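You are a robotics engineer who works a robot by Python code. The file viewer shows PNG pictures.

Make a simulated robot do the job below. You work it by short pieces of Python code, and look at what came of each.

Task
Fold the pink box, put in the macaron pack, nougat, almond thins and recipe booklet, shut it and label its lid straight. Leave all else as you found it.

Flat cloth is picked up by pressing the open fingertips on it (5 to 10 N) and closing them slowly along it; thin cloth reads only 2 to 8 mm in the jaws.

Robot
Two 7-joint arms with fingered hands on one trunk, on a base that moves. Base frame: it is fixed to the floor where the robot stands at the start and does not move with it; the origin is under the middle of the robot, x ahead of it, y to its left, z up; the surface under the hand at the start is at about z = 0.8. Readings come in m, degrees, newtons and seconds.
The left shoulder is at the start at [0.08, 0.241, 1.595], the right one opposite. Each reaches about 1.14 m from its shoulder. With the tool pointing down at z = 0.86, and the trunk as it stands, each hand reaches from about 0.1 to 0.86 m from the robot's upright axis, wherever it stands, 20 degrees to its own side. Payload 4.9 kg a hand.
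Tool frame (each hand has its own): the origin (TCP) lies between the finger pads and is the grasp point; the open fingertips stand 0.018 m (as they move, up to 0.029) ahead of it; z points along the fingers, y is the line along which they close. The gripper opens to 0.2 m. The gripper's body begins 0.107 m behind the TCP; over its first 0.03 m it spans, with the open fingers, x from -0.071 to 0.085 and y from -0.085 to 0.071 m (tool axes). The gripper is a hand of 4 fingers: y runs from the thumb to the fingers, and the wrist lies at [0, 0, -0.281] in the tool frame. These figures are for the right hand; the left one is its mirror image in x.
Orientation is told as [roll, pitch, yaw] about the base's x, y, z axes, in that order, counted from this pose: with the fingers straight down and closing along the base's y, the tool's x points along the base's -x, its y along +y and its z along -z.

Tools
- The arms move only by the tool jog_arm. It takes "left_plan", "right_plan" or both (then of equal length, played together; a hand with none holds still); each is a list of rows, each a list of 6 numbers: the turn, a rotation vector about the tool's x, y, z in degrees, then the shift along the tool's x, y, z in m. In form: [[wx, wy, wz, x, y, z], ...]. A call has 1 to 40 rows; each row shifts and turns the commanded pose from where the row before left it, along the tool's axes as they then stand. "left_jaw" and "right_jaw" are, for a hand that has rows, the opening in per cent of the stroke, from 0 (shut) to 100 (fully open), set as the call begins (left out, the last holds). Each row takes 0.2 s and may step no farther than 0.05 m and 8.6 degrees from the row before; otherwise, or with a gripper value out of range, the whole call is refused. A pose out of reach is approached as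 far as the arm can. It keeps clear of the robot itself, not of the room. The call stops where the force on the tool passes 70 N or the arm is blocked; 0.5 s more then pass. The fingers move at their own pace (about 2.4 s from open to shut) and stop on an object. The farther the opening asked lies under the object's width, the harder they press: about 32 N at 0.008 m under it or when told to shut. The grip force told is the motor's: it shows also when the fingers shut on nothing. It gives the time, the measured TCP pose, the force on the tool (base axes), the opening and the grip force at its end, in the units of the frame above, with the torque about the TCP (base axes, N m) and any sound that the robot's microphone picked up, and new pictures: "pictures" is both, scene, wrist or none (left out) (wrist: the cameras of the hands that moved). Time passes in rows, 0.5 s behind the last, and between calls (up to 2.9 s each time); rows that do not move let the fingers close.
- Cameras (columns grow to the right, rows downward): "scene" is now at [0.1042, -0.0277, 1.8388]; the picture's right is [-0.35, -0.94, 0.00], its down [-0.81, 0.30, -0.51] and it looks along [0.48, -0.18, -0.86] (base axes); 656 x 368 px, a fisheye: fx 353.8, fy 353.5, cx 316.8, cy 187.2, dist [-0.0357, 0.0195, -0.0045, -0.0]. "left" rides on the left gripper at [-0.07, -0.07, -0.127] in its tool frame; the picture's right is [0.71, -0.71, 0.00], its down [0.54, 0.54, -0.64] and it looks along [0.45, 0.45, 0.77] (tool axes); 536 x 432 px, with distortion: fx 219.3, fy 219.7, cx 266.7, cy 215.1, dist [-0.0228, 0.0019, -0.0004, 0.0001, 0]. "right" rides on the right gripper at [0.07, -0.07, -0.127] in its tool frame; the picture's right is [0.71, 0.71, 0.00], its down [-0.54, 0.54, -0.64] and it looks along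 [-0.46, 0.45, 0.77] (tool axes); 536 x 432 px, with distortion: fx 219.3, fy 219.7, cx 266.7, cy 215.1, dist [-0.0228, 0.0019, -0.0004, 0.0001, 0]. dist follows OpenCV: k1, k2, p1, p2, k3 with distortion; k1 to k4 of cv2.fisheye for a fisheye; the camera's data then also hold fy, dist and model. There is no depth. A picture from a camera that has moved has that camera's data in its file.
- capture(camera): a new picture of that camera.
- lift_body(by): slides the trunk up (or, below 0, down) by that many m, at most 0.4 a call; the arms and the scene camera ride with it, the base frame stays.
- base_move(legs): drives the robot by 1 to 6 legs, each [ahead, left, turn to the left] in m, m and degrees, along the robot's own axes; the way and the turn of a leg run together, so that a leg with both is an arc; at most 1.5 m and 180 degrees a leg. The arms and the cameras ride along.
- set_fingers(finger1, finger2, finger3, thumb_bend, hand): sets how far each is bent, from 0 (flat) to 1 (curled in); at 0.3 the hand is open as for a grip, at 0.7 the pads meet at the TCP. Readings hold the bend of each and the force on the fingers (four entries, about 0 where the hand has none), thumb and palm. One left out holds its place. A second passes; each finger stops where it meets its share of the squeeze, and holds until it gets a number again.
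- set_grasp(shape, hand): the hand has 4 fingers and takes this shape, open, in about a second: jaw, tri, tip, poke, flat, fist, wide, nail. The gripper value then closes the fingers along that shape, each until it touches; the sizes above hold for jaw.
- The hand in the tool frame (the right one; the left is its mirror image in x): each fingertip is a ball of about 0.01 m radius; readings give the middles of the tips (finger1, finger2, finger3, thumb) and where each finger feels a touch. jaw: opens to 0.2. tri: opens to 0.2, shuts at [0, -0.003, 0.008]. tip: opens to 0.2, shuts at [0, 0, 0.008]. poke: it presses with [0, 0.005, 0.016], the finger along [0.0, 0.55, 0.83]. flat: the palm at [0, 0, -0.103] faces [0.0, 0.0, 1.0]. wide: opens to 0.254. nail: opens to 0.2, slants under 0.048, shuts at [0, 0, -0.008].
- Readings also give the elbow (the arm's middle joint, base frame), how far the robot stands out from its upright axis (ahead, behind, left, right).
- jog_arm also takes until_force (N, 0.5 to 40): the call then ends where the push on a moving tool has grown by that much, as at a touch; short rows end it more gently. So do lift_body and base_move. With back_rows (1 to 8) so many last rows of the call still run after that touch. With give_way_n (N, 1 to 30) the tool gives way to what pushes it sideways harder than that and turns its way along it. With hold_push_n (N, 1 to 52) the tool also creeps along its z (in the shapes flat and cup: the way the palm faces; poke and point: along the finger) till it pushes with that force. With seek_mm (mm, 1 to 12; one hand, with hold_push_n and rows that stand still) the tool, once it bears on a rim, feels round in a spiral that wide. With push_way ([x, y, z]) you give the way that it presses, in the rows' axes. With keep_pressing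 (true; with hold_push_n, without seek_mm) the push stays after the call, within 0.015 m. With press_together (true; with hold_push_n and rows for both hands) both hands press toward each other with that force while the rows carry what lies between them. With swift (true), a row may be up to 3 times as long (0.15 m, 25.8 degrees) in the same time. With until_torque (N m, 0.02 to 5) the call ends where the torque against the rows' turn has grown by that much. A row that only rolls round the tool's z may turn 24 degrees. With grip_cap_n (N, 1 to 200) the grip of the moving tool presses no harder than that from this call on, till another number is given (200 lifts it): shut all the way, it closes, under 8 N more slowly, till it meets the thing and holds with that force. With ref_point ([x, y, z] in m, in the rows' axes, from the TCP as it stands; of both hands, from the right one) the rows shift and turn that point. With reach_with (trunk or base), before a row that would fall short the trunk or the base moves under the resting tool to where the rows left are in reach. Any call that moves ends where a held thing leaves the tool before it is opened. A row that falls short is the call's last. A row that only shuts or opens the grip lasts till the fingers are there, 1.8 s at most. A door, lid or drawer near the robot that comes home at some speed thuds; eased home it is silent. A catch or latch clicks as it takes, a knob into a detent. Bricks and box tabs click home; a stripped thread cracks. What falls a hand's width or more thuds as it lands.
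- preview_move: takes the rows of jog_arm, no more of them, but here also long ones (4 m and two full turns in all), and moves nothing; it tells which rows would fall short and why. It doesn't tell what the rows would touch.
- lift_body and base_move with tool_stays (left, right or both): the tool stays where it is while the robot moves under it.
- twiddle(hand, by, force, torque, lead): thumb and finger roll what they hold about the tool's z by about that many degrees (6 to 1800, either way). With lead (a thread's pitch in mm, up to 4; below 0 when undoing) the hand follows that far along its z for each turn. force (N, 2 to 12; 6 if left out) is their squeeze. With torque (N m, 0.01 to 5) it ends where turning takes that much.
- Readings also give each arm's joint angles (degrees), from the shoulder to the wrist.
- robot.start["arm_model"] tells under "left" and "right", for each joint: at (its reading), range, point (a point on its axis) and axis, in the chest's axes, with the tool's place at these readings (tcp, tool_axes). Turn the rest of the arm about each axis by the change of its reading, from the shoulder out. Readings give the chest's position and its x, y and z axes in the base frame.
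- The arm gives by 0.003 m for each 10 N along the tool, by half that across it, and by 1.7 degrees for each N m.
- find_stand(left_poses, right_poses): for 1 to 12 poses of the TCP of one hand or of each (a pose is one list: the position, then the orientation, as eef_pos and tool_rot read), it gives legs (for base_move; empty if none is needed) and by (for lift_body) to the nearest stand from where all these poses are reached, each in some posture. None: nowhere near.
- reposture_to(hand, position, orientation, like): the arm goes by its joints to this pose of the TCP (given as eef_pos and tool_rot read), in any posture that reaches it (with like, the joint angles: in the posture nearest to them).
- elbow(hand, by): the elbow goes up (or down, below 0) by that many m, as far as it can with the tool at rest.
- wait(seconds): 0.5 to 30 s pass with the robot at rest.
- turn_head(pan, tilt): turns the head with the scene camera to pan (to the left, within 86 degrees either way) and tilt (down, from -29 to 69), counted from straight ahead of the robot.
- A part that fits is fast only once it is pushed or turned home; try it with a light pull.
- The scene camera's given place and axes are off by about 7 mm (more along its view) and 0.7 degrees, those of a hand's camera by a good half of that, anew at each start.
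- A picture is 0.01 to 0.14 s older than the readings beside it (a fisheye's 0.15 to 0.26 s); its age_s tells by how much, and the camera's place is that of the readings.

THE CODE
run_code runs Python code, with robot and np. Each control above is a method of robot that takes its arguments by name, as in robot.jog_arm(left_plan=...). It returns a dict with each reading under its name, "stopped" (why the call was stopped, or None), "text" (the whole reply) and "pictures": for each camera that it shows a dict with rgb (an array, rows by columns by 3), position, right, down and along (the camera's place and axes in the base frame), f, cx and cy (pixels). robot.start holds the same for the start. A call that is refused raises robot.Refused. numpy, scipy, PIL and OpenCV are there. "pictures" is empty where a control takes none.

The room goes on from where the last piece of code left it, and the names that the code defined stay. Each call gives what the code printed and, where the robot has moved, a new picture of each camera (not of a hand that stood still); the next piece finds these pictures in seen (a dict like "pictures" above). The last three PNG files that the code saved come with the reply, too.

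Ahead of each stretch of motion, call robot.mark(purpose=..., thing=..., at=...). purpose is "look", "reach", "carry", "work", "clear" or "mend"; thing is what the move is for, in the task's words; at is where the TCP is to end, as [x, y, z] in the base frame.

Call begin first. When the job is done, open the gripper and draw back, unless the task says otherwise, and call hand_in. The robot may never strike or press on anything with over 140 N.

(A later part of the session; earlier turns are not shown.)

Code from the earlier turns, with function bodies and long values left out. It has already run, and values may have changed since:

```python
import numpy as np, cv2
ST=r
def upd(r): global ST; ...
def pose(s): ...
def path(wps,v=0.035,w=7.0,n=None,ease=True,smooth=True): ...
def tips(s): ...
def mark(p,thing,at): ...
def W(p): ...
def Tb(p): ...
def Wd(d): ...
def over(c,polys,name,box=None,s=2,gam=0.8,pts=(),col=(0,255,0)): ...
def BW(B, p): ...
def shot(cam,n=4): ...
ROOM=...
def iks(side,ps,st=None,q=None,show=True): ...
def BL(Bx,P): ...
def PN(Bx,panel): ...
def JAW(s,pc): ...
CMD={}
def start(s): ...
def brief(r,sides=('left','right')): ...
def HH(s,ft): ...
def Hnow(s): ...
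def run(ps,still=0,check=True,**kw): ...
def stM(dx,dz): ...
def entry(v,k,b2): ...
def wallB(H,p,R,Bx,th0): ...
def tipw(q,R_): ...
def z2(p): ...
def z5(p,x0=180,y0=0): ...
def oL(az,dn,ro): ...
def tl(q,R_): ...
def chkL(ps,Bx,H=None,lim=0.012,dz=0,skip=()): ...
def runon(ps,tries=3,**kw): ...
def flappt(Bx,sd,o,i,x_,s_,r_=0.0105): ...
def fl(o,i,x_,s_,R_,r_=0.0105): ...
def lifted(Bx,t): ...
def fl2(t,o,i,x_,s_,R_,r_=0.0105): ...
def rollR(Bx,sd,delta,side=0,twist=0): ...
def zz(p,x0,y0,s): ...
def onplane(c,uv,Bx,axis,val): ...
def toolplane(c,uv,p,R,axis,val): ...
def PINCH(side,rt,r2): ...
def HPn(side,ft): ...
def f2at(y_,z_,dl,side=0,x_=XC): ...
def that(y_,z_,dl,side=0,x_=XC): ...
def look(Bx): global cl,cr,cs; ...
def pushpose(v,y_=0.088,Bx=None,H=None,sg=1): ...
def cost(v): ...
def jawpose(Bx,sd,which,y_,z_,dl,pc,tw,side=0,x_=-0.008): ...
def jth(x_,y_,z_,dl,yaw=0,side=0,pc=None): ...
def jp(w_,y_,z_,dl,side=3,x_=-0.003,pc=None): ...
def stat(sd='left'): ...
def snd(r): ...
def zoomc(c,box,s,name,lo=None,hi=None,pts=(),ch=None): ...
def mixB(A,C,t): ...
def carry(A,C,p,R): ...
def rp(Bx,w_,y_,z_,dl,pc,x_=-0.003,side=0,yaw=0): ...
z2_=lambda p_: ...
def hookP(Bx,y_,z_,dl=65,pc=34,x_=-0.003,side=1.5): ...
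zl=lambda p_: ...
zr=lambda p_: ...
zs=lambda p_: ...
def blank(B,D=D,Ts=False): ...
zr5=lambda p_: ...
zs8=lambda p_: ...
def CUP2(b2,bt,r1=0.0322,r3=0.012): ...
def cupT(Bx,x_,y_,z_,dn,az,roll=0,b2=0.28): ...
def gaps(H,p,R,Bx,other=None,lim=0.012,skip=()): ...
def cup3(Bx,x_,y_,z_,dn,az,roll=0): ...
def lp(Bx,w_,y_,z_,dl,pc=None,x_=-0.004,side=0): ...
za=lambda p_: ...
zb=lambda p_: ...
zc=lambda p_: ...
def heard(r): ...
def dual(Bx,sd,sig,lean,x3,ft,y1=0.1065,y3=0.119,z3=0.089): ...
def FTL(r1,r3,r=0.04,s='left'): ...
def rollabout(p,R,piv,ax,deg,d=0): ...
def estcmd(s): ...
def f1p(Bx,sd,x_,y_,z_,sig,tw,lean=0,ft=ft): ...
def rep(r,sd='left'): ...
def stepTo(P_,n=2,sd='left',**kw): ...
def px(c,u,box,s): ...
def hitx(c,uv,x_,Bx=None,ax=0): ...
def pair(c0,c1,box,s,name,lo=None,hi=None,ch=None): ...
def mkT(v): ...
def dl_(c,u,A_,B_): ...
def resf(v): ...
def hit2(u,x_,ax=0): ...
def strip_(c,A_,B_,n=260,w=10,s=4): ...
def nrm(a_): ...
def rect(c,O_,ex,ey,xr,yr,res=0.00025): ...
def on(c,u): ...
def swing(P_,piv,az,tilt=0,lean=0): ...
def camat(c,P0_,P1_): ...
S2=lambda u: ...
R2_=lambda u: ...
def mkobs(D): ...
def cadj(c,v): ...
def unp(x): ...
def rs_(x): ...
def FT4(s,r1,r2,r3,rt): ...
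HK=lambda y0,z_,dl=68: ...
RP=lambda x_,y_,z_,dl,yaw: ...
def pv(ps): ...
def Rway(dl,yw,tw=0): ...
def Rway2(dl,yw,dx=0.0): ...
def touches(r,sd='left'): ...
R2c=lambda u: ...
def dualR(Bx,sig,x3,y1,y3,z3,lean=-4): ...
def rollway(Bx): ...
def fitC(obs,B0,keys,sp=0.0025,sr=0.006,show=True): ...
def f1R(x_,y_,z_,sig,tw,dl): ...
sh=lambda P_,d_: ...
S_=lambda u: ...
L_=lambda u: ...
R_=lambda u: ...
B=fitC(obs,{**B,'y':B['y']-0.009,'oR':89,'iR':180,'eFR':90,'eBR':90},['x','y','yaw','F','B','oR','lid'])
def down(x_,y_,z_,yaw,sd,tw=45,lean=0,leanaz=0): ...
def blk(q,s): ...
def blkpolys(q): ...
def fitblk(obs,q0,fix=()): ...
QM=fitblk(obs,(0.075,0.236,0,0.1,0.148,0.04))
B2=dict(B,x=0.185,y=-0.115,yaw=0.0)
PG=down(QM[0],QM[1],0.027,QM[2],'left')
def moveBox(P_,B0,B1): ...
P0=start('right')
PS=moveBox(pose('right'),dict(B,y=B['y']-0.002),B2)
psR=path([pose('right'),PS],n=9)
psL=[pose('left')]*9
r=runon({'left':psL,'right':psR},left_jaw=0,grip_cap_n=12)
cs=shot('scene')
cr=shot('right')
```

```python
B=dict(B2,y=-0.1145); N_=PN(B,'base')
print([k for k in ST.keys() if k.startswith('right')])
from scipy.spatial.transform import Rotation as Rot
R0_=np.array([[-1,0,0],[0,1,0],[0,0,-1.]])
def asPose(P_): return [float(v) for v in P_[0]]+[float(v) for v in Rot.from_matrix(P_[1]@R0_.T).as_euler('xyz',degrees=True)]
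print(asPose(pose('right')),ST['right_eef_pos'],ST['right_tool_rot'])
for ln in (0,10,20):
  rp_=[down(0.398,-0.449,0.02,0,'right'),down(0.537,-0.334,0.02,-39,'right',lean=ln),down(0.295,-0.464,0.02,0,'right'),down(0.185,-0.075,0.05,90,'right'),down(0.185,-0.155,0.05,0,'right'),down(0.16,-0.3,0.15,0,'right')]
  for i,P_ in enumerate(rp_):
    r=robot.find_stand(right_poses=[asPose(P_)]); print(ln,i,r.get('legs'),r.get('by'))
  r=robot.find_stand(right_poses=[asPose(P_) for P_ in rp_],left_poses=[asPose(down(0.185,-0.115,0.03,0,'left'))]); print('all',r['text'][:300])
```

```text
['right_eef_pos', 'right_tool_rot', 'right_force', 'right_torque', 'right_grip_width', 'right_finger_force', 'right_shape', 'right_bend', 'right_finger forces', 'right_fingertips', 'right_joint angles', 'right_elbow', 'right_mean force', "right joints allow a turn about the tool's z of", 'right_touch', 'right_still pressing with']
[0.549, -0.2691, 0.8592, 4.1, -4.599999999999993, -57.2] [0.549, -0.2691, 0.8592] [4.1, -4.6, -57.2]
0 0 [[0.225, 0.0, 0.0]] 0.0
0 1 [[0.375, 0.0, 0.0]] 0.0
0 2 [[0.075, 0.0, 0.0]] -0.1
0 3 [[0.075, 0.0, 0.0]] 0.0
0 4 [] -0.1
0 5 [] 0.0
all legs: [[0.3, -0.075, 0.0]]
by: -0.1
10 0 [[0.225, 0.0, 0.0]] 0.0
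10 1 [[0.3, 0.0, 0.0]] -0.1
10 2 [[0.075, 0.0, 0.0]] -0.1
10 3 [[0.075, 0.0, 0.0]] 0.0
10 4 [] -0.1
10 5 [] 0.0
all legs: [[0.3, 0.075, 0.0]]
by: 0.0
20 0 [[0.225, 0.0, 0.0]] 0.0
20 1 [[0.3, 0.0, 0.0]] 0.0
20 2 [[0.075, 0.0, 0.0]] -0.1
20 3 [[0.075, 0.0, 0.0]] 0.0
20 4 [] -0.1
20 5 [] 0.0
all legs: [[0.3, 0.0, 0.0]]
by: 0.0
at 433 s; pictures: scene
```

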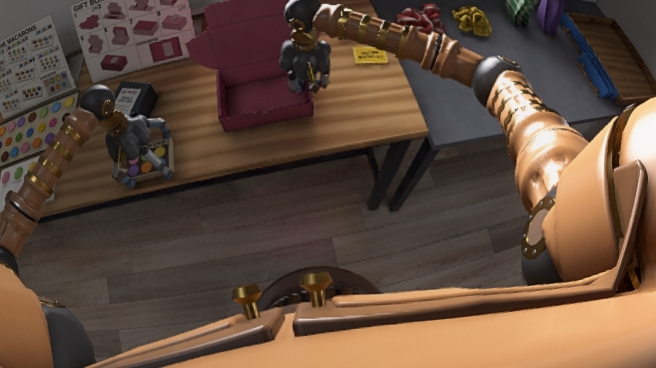

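```python
import dis,io
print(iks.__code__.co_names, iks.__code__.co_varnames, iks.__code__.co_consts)
am=robot.start['arm_model']['right']; print(am)
def stAt(fw,lf=0,dz=0):
    st=dict(ST); st['chest position']=list(np.array(ST['chest position'])+Wd([fw,lf,dz])); return st
rp_=[down(0.398,-0.449,0.02,0,'right'),down(0.537,-0.334,0.02,-39,'right'),down(0.537,-0.334,0.02,-39,'right',lean=10),down(0.295,-0.464,0.02,0,'right'),down(0.185,-0.075,0.05,90,'right'),down(0.185,-0.075,0.05,-90,'right'),down(0.185,-0.155,0.05,0,'right')]
for fw,dz in ((0.19,0),(0.19,-0.1)):
    print(fw,dz)
    for P_ in rp_: iks('right',[P_],stAt(fw,0,dz))
```

```text
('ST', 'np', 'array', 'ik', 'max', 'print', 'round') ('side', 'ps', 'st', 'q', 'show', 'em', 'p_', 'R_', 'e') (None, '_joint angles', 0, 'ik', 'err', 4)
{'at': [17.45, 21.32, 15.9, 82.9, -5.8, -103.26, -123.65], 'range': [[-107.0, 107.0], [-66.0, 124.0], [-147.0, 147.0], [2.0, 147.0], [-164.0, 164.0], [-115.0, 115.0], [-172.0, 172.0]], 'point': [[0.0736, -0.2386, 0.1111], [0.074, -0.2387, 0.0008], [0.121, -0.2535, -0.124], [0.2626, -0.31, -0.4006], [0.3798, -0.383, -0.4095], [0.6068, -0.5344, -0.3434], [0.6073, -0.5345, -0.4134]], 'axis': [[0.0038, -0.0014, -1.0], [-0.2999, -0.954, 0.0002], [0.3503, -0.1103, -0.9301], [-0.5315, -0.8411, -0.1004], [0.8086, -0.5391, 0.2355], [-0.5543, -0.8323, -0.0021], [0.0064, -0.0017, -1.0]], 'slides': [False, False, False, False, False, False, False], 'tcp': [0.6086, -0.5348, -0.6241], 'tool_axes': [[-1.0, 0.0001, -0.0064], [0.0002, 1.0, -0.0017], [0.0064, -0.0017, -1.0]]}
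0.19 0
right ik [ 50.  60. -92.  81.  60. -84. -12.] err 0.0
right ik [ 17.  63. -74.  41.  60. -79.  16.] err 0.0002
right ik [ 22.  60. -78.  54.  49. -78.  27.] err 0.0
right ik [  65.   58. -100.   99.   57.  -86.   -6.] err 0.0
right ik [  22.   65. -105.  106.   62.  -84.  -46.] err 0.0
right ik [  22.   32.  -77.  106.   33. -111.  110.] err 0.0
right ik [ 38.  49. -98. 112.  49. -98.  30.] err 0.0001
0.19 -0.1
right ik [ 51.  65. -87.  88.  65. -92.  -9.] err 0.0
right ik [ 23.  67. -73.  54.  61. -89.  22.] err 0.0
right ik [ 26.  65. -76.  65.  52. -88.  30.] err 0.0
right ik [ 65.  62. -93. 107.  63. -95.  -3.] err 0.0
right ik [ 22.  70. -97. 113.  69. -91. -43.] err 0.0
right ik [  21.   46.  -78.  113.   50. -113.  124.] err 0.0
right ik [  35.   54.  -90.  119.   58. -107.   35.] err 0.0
at 433 s; pictures: none, as the robot has not moved
```

```python
CMD.clear()
def hold(ps,n): return ps+[ps[-1]]*(n-len(ps))
Pr=pose('right'); Pl=pose('left')
upR=(Pr[0]+Wd([-0.012,-0.004,0.06]),Pr[1])
PN0=down(0.205,-0.449,0.16,0,'right')
psR=[Pr]*2+path([Pr,upR,down(0.17,-0.33,0.155,0,'right'),PN0],n=14)
PB1=down(B['x']-0.004,B['y'],0.125,0,'left')
psL=path([Pl,down(0.075,0.228,0.10,0,'left'),down(0.115,0.11,0.135,0,'left'),down(0.165,-0.04,0.135,0,'left'),PB1],n=18)
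psR=hold(psR,18)
ROOM.pop('pack',None)
Hl=Hnow('left')
for i in range(18):
    Hr=HH('right',JAW('right',min(55,7+(i+1)*0.2/2.4*100)))
    print(i,Tb(psL[i][0]).round(3),gaps(Hl,*psL[i],B,(Hr,*psR[i]),lim=0.015),'|',Tb(psR[i][0]).round(3),gaps(Hr,*psR[i],B,None,lim=0.008))
print(pv({'left':psL,'right':psR}))
```

```text
0 [0.073 0.236 0.042] {} | [ 0.186 -0.236  0.059] {'eFR:f1': 5, 'eFR:th': 5, 'eBR:f2': 5, 'eBR:f3': 5, 'oR:f1': 7, 'oR:f2': 7, 'oR:f3': 2, 'oR:th': 2, 'iR:f1': 1, 'iR:f2': 1}
1 [0.074 0.234 0.069] {} | [ 0.186 -0.236  0.059] {'iR:f1': 7, 'iR:f2': 7}
2 [0.074 0.23  0.093] {} | [ 0.184 -0.236  0.071] {}
3 [0.076 0.223 0.106] {} | [ 0.181 -0.238  0.093] {}
4 [0.082 0.205 0.117] {} | [ 0.176 -0.239  0.113] {}
5 [0.091 0.179 0.125] {} | [ 0.172 -0.244  0.126] {}
6 [0.102 0.149 0.132] {} | [ 0.168 -0.261  0.137] {}
7 [0.112 0.12  0.135] {} | [ 0.167 -0.285  0.146] {}
8 [0.12  0.095 0.135] {} | [ 0.168 -0.312  0.153] {}
9 [0.129 0.07  0.135] {} | [ 0.171 -0.335  0.155] {}
10 [0.139 0.045 0.135] {} | [ 0.176 -0.356  0.157] {}
11 [0.147 0.02  0.135] {} | [ 0.181 -0.377  0.158] {}
12 [ 0.156 -0.005  0.135] {} | [ 0.186 -0.399  0.159] {}
13 [ 0.163 -0.03   0.135] {} | [ 0.193 -0.421  0.16 ] {}
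14 [ 0.168 -0.056  0.134] {} | [ 0.201 -0.439  0.16 ] {}
15 [ 0.174 -0.081  0.131] {} | [ 0.205 -0.449  0.16 ] {}
16 [ 0.179 -0.103  0.127] {} | [ 0.205 -0.449  0.16 ] {}
17 [ 0.181 -0.115  0.125] {} | [ 0.205 -0.449  0.16 ] {}
every row is in reach
at 433 s; pictures: scene
```

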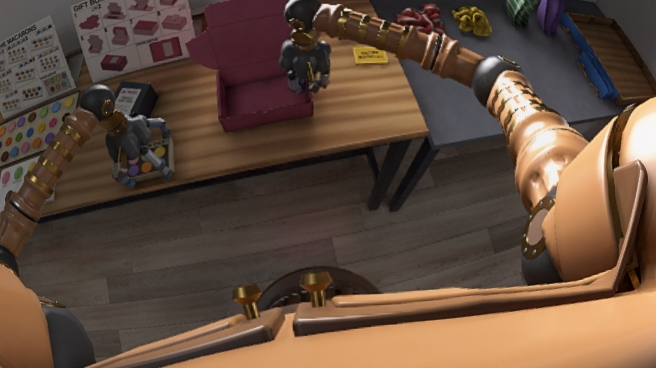

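```python
mark('carry','macaron pack (left hand); right hand lets go and heads for the nougat',PB1[0])
r=runon({'left':psL,'right':psR},right_jaw=55)
print(heard(r)); print([Tb(t).round(4) for t in tips('left')])
cs=shot('scene'); cr=shot('right',8); cl=shot('left')
over(cl,list(blank(B).values()),'l.png',s=2); over(cr,[],'r.png',s=2)
```

```text
err left [ 0.1 -0.2 -3.2] 0.1
  err right [0.1 0.8 2.4] 0.2
t 437.6 stopped: None
  left [ 0.1811 -0.1147  0.1218] F(table) [-0.2 -0.2 -0.5] w 0.1379 ff [12.2, 12.4, 11.2, 0.0, 11.6, 0.0] q [24, 64, -85, 89, 63, -94, 17]
  right [ 0.2051 -0.4482  0.1624] F(table) [ 0.4 -0.   0. ] w 0.1096 ff [0.1, 0.0, 0.0, 0.1, 0.0, 0.0] q [52, 66, -84, 93, 66, -96, -6]
    left_touch : [[-0.0713, 0.0028, 0.0086], [-0.0031, 0.0729, 0.0094], [0.0731, -0.0039, 0.0092], [0.0047, -0.0757, 0.0066]]
[]
[array([ 0.1246, -0.1678,  0.1136]), array([ 0.2376, -0.1676,  0.113 ]), array([ 0.2377, -0.0601,  0.1132]), array([ 0.1251, -0.0578,  0.1135])]
at 438 s; pictures: scene, right, left, l.png, r.png
```

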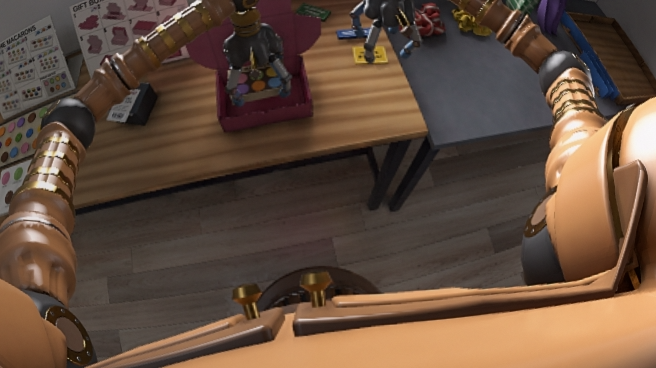

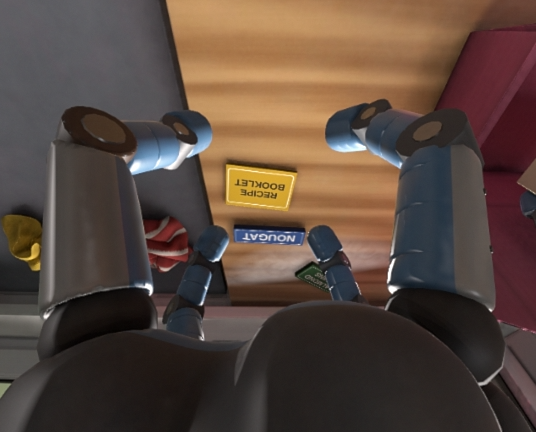

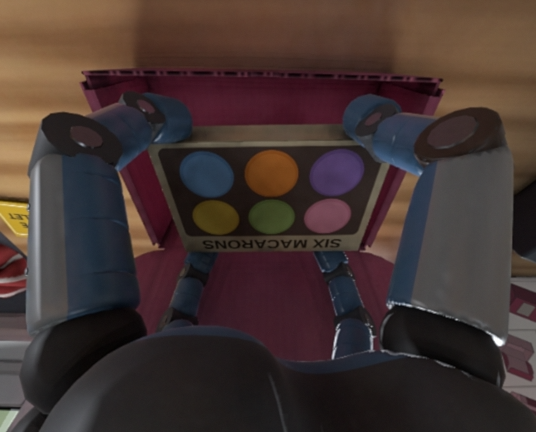

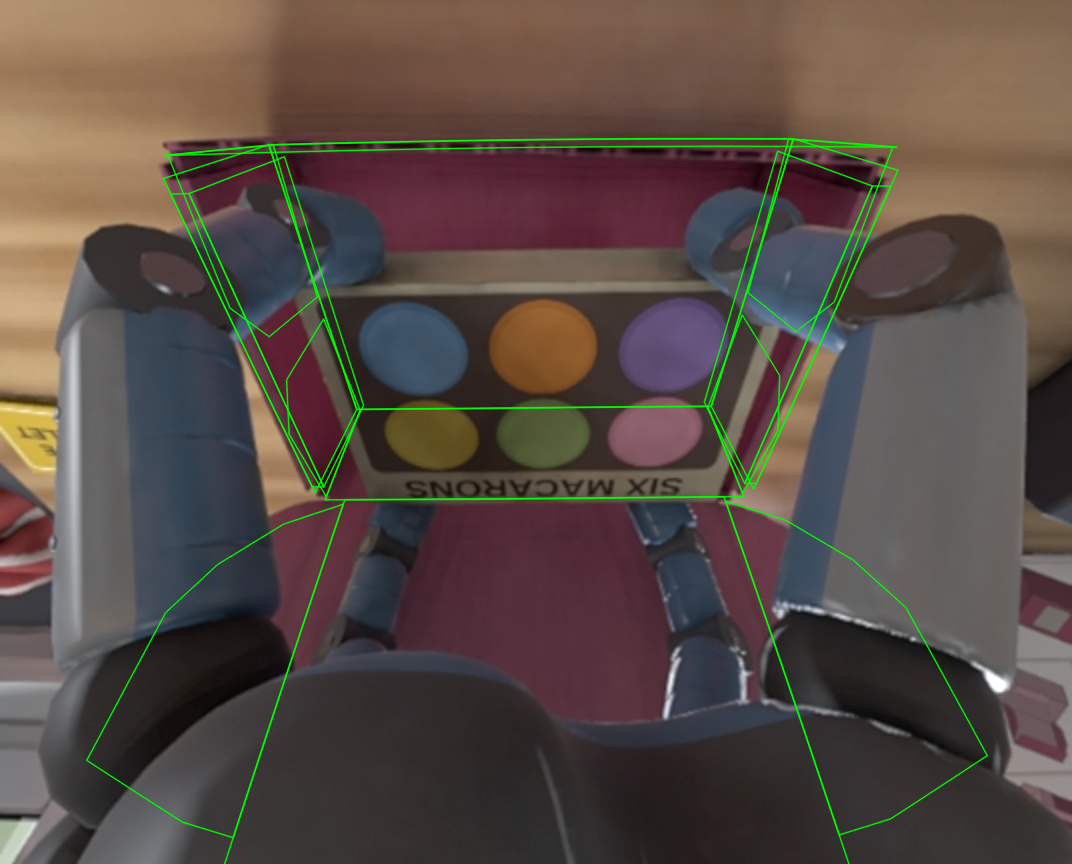

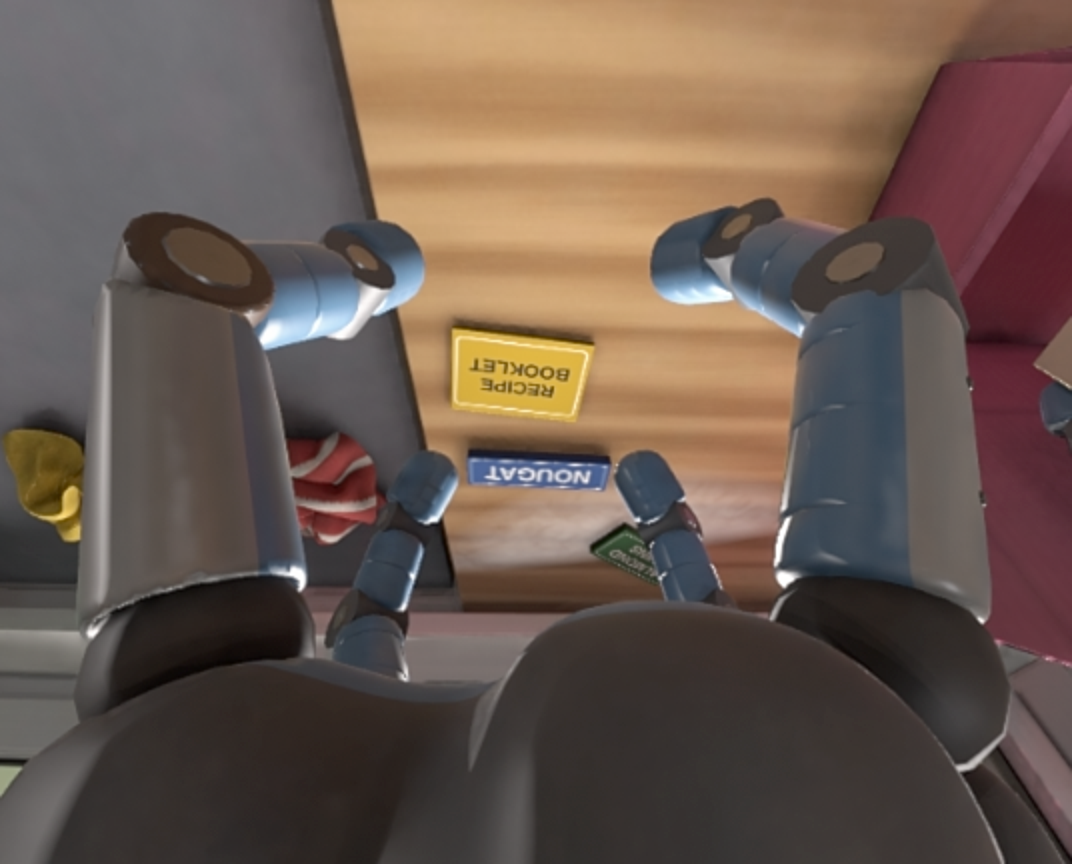

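```python
B.update(y=-0.116,yaw=-1.3); N_=PN(B,'base')
crN=cr
PB2=down(B['x'],B['y'],0.036,-1.2,'left')
psL=path([pose('left'),down(B['x']-0.001,B['y'],0.085,-1.2,'left'),PB2],n=6)
mark('carry','macaron pack',W([B['x'],B['y'],0.03]))
r=runon({'left':psL})
print(heard(r))
psL=path([pose('left'),down(B['x'],B['y'],0.024,-1.2,'left')],n=4,ease=False)
r=run({'left':psL},until_force=3)
print(heard(r)); print([BL(B,t).round(4) for t in tips('left')])
```

```text
err left [-0.2  0.3  2.6] 0.3
t 439.2 stopped: None
  left [ 0.1848 -0.1157  0.0386] F(table) [ 0.2  0.4 -1.6] w 0.1379 ff [12.2, 12.3, 11.2, 0.0, 11.5, 0.1] q [23, 60, -89, 82, 60, -86, 14]
    left_touch : [[-0.0716, 0.0033, 0.0079], [-0.0031, 0.073, 0.0091], [0.073, -0.0043, 0.0089], [0.0047, -0.0747, 0.0071]]
[]
t 440.5 stopped: stopped in row 4 (left hand): the force on the tool changed by as much as was asked; the commanded pose now lies on the row's line, as far along as the tool got
  left [ 0.1838 -0.1151  0.0311] F(table) [-0.8 -0.1  0.1] w 0.1379 ff [12.5, 12.3, 11.3, 0.0, 11.5, 0.0] q [23, 59, -90, 81, 59, -86, 13]
    left_touch : [[-0.0711, 0.0031, 0.0079], [-0.0028, 0.0721, 0.0092], [0.0732, -0.0043, 0.0095], [0.0052, -0.0751, 0.0068]]
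[]
[array([-0.0574, -0.0526,  0.0189]), array([ 0.0556, -0.0518,  0.0184]), array([0.0551, 0.0557, 0.0185]), array([-0.0575,  0.0574,  0.0187])]
at 441 s; pictures: scene, left
```

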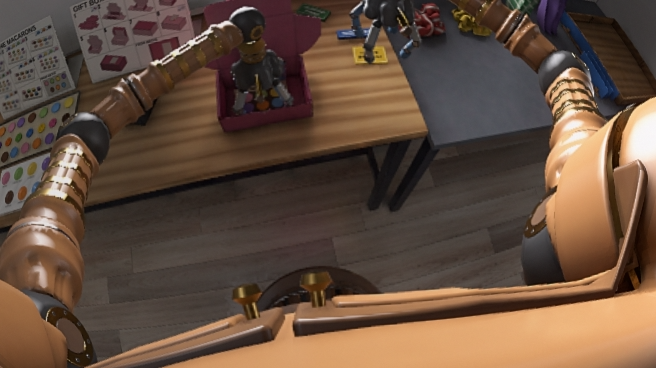

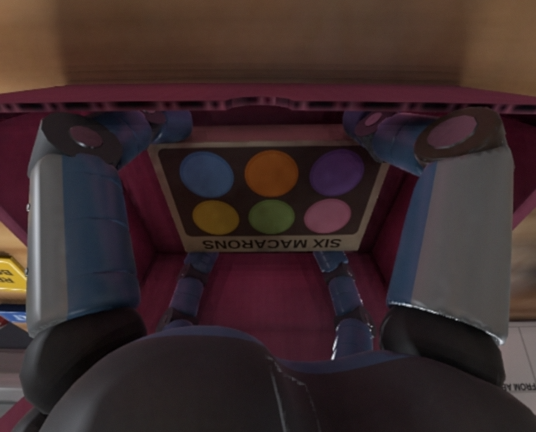

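```python
CMD.clear(); Pl=pose('left')
PW=down(0.01,0.19,0.21,0,'left')
psL=[Pl]*2+path([Pl,down(B['x']-0.001,B['y'],0.075,-1.2,'left'),down(B['x']-0.004,B['y']+0.002,0.125,-1.2,'left'),down(0.13,-0.03,0.17,0,'left'),PW],n=15)
Hl=HH('left',JAW('left',76))
for i,P_ in enumerate(psL): print(i,Tb(P_[0]).round(3),gaps(Hl,*P_,B,None,lim=0.008))
print(pv({'left':psL}))
mark('clear','macaron pack',PW[0])
r=runon({'left':psL},left_jaw=76); print(heard(r))
```

```text
0 [ 0.184 -0.115  0.031] {'base:f1': 6, 'base:f2': 6, 'base:f3': 6, 'base:th': 6, 'F:f1': 5, 'F:th': 5, 'B:f2': 8}
1 [ 0.184 -0.115  0.031] {'base:f1': 6, 'base:f2': 6, 'base:f3': 6, 'base:th': 6, 'F:f1': 5, 'F:th': 5, 'B:f2': 8}
2 [ 0.184 -0.116  0.046] {'F:f1': 7, 'F:th': 7}
3 [ 0.184 -0.116  0.075] {}
4 [ 0.183 -0.115  0.111] {}
5 [ 0.178 -0.11   0.135] {}
6 [ 0.163 -0.086  0.151] {}
7 [ 0.143 -0.053  0.163] {}
8 [ 0.126 -0.023  0.172] {}
9 [0.11  0.005 0.18 ] {}
10 [0.094 0.033 0.188] {}
11 [0.078 0.061 0.195] {}
12 [0.062 0.09  0.2  ] {}
13 [0.047 0.12  0.205] {}
14 [0.031 0.15  0.208] {}
15 [0.017 0.176 0.21 ] {}
16 [0.01 0.19 0.21] {}
every row is in reach
  err left [-1.4  1.2 -3.4] 0.1
t 445.8 stopped: None
  left [0.0086 0.1912 0.2066] F(table) [ 0.1  0.  -0.5] w 0.1542 ff [0.0, 0.0, 0.1, 0.1, 0.1, 0.0] q [73, 70, -94, 127, 71, -99, 8]
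[]
at 446 s; pictures: scene, left
```

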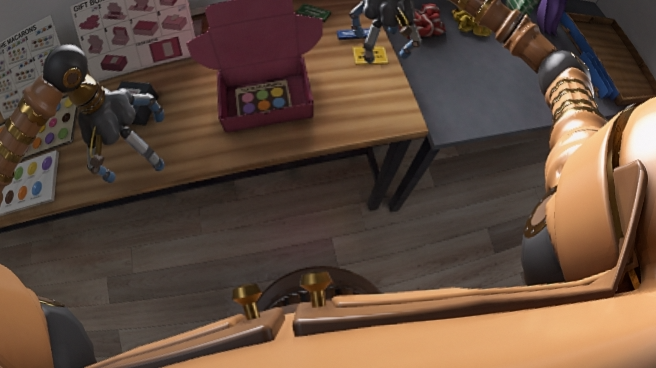

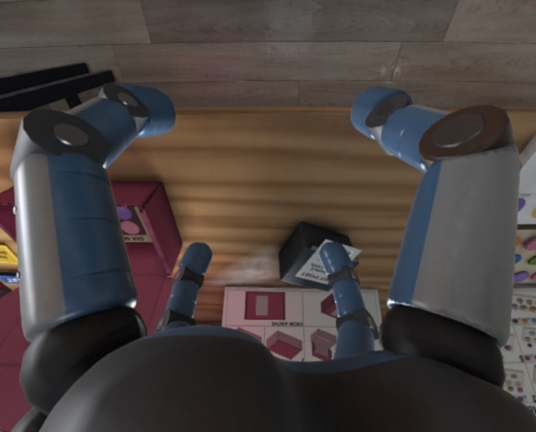

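```python
cl_a=shot('left',8); cs_a=shot('scene',8)
mark('reach','nougat',W([0.395,-0.448,0.16]))
r=upd(robot.base_move(legs=[[0.19,0,0]])); CMD.clear()
print(r['stopped'],ST['robot x, y, heading'],ST['chest position']); brief(r)
cs=shot('scene',8); cr=shot('right',8); cl=shot('left',8)
over(cs,list(blank(B).values()),'s.png',s=2); over(cr,[],'r.png',s=2); over(cl,list(blank(B).values()),'l.png',s=2)
```

```text
None [0.0692, -0.0628, -12.0] [0.0759, -0.0647, 1.3944]
t 447.9 stopped: None
  left [0.198  0.1899 0.2081] F(table) [ 0.3 -0.6 -1. ] w 0.1542 ff [0.0, 0.0, 0.1, 0.1, 0.1, 0.0] q [73, 70, -94, 127, 71, -99, 8]
  right [ 0.3927 -0.4478  0.1648] F(table) [ 0.6 -0.2  0.4] w 0.1096 ff [0.0, 0.0, 0.0, 0.1, 0.0, 0.0] q [52, 66, -84, 93, 66, -96, -6]
at 448 s; pictures: scene, right, left, s.png, r.png, l.png
```

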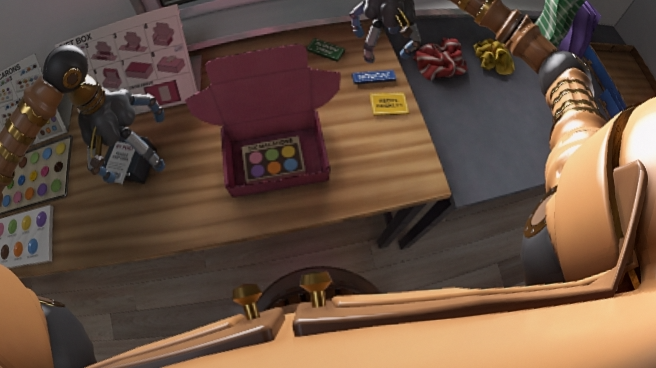

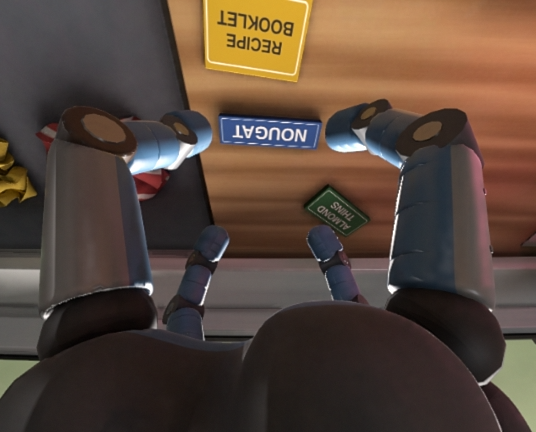

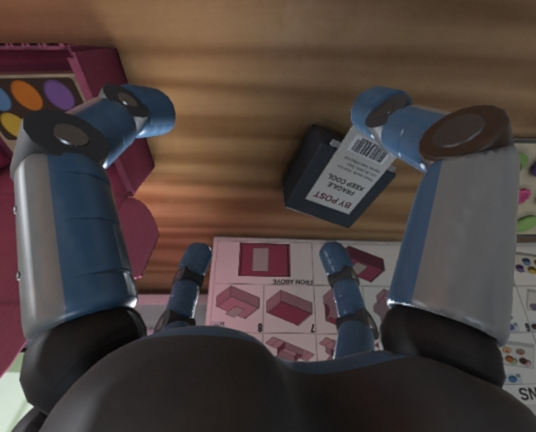

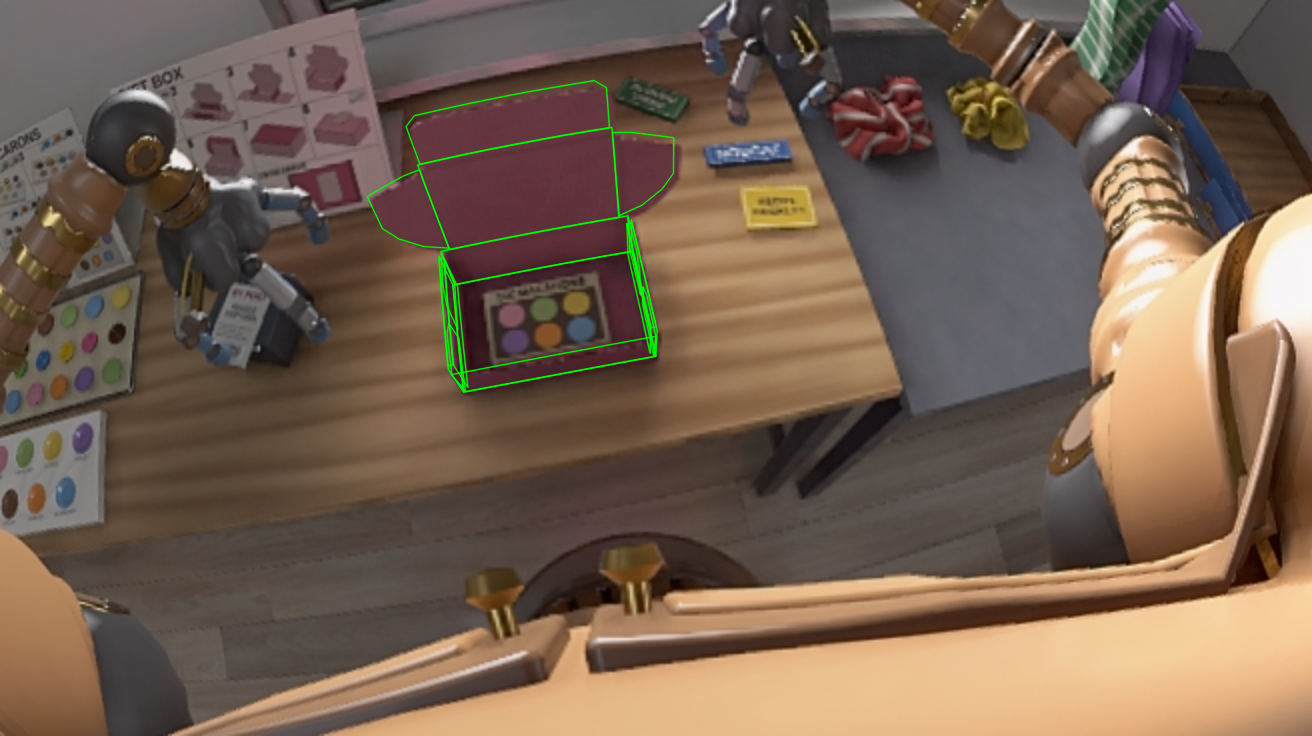

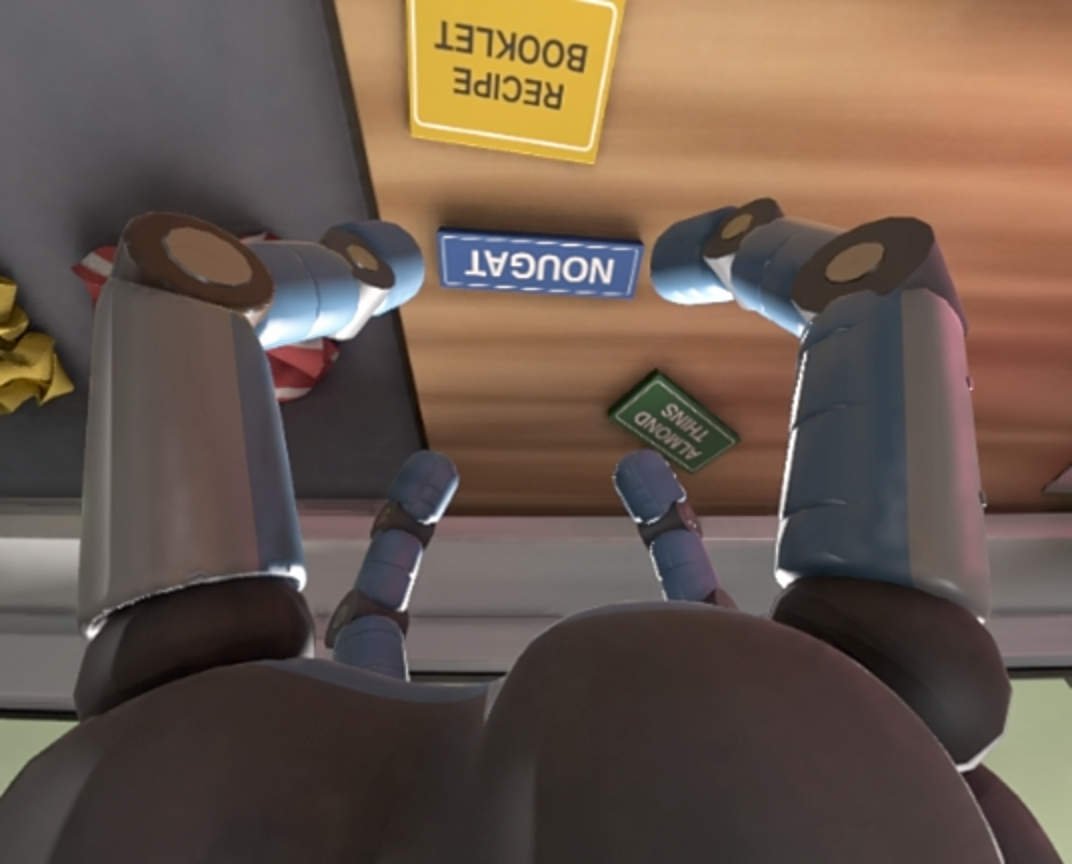

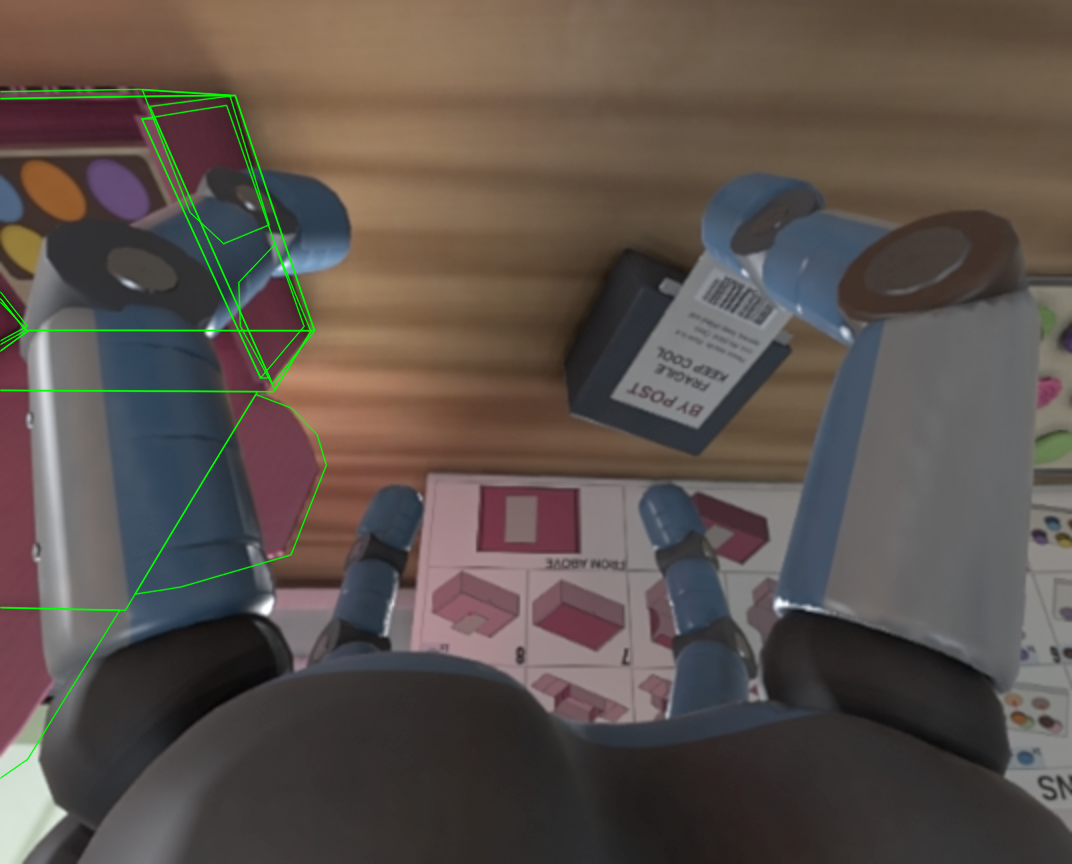

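```python
crM=cr; cl_b=cl; cs_b=cs
b1=(200,55,390,245); b2=(215,155,345,295)
over(crM,[],'a.png',box=b1,s=6,gam=0.7); over(crN,[],'b.png',box=b2,s=8,gam=0.7); over(cs,[],'s.png',box=(300,30,420,125),s=9,gam=0.7)
```

```text
at 448 s; pictures: a.png, b.png, s.png
```

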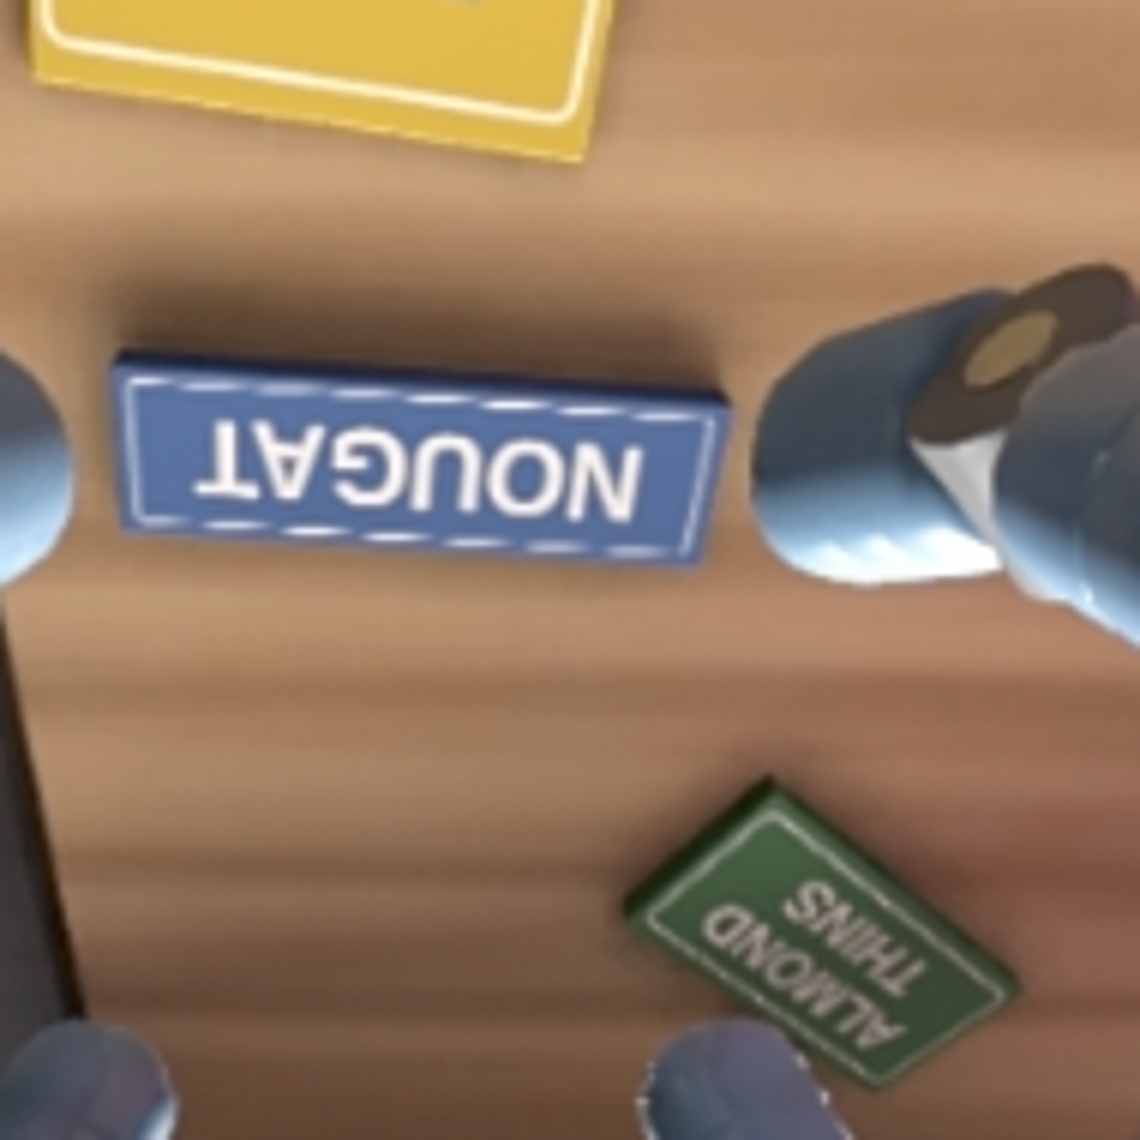

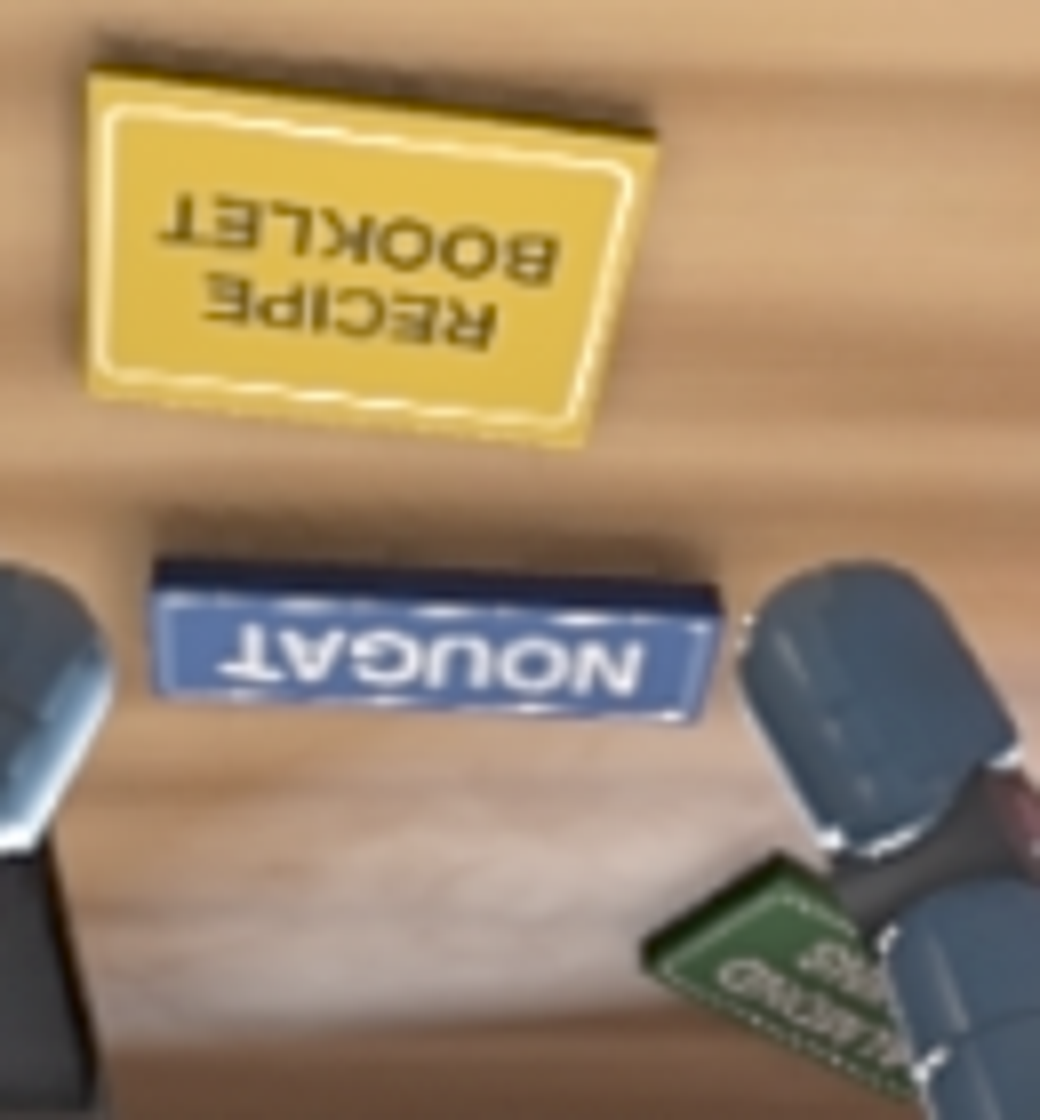

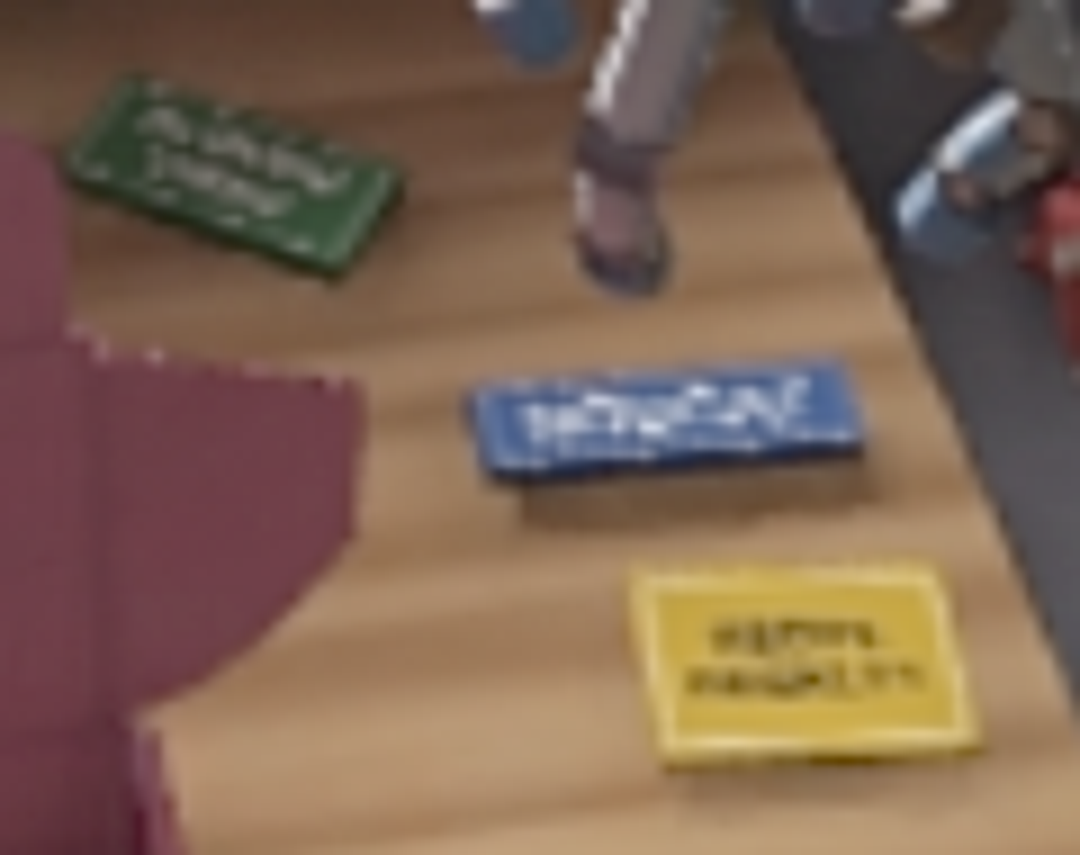

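```python
b3=(300,30,420,125)
A=lambda s,uv:(crM,s,px(crM,uv,b1,6)); Bn=lambda s,uv:(crN,s,px(crN,uv,b2,8)); S=lambda s,uv:(cs,s,px(cs,uv,b3,9))
oN=[A((-1,-1,1),(111,366)),A((-1,1,1),(734,405)),A((1,1,1),(699,569)),A((1,-1,1),(122,533)),A((-1,-1,0),(121,351)),A((-1,1,0),(722,390)),
    Bn((-1,-1,1),(150,590)),Bn((-1,1,1),(724,616)),Bn((1,1,1),(701,724)),Bn((1,-1,1),(155,698)),Bn((-1,-1,0),(157,556)),Bn((-1,1,0),(718,584))]
QN=fitblk(oN,(0.398,-0.449,-3,0.04,0.13,0.015))
oA=[A((-1,-1,1),(773,790)),A((-1,1,1),(1022,991)),A((1,1,1),(878,1092)),A((1,-1,1),(629,922)),A((-1,-1,0),(769,775)),A((1,-1,0),(622,906)),
    Bn((-1,-1,1),(781,872)),Bn((1,-1,1),(643,968)),Bn((-1,-1,0),(780,850)),Bn((1,-1,0),(642,945))]
QA=fitblk(oA,(0.537,-0.334,-39,0.055,0.108,0.012))
oB=[A((1,-1,1),(31,80)),A((1,1,1),(584,163)),Bn((-1,-1,1),(87,74)),Bn((-1,1,1),(661,143)),Bn((1,1,1),(585,448)),Bn((1,-1,1),(86,397)),Bn((-1,-1,0),(93,61)),Bn((-1,1,0),(655,128))]
QB=fitblk(oB,(0.295,-0.464,-8,0.08,0.11,0.008))
P3=blkpolys(QN)+blkpolys(QA)+blkpolys(QB)
over(crM,P3,'a.png',box=b1,s=5,gam=0.7); over(cs,P3,'s.png',box=b3,s=8,gam=0.7)
```

```text
[ 0.3955 -0.4489 -3.8491  0.0352  0.1291  0.0131] [ 0.4  0.6  0.4  0.8  0.4  0.1  0.7  0.3  0.5 -0.1  0.5 -0.  -0.8 -0.3
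 -0.4 -0.1 -0.8 -0.5 -0.7 -0.3 -0.8 -1.  -0.6 -1.1]
[  0.5369  -0.3305 -38.4768   0.0546   0.1092   0.0081] [ 0.6  1.   0.5 -0.2 -0.2 -0.2 -0.1  0.3  0.2  0.6  0.5 -0.  -0.1 -0.4
 -0.5 -0.7 -0.6 -0.8 -0.7 -0.9]
[ 0.2953 -0.4636 -8.0721  0.0727  0.1045  0.007 ] [ 0.8 -0.1  0.9  0.4 -0.2  0.1 -0.5  0.4 -0.6 -0.  -0.6 -0.4 -0.2 -0.5
 -0.2 -0.1]
at 448 s; pictures: a.png, s.png
```

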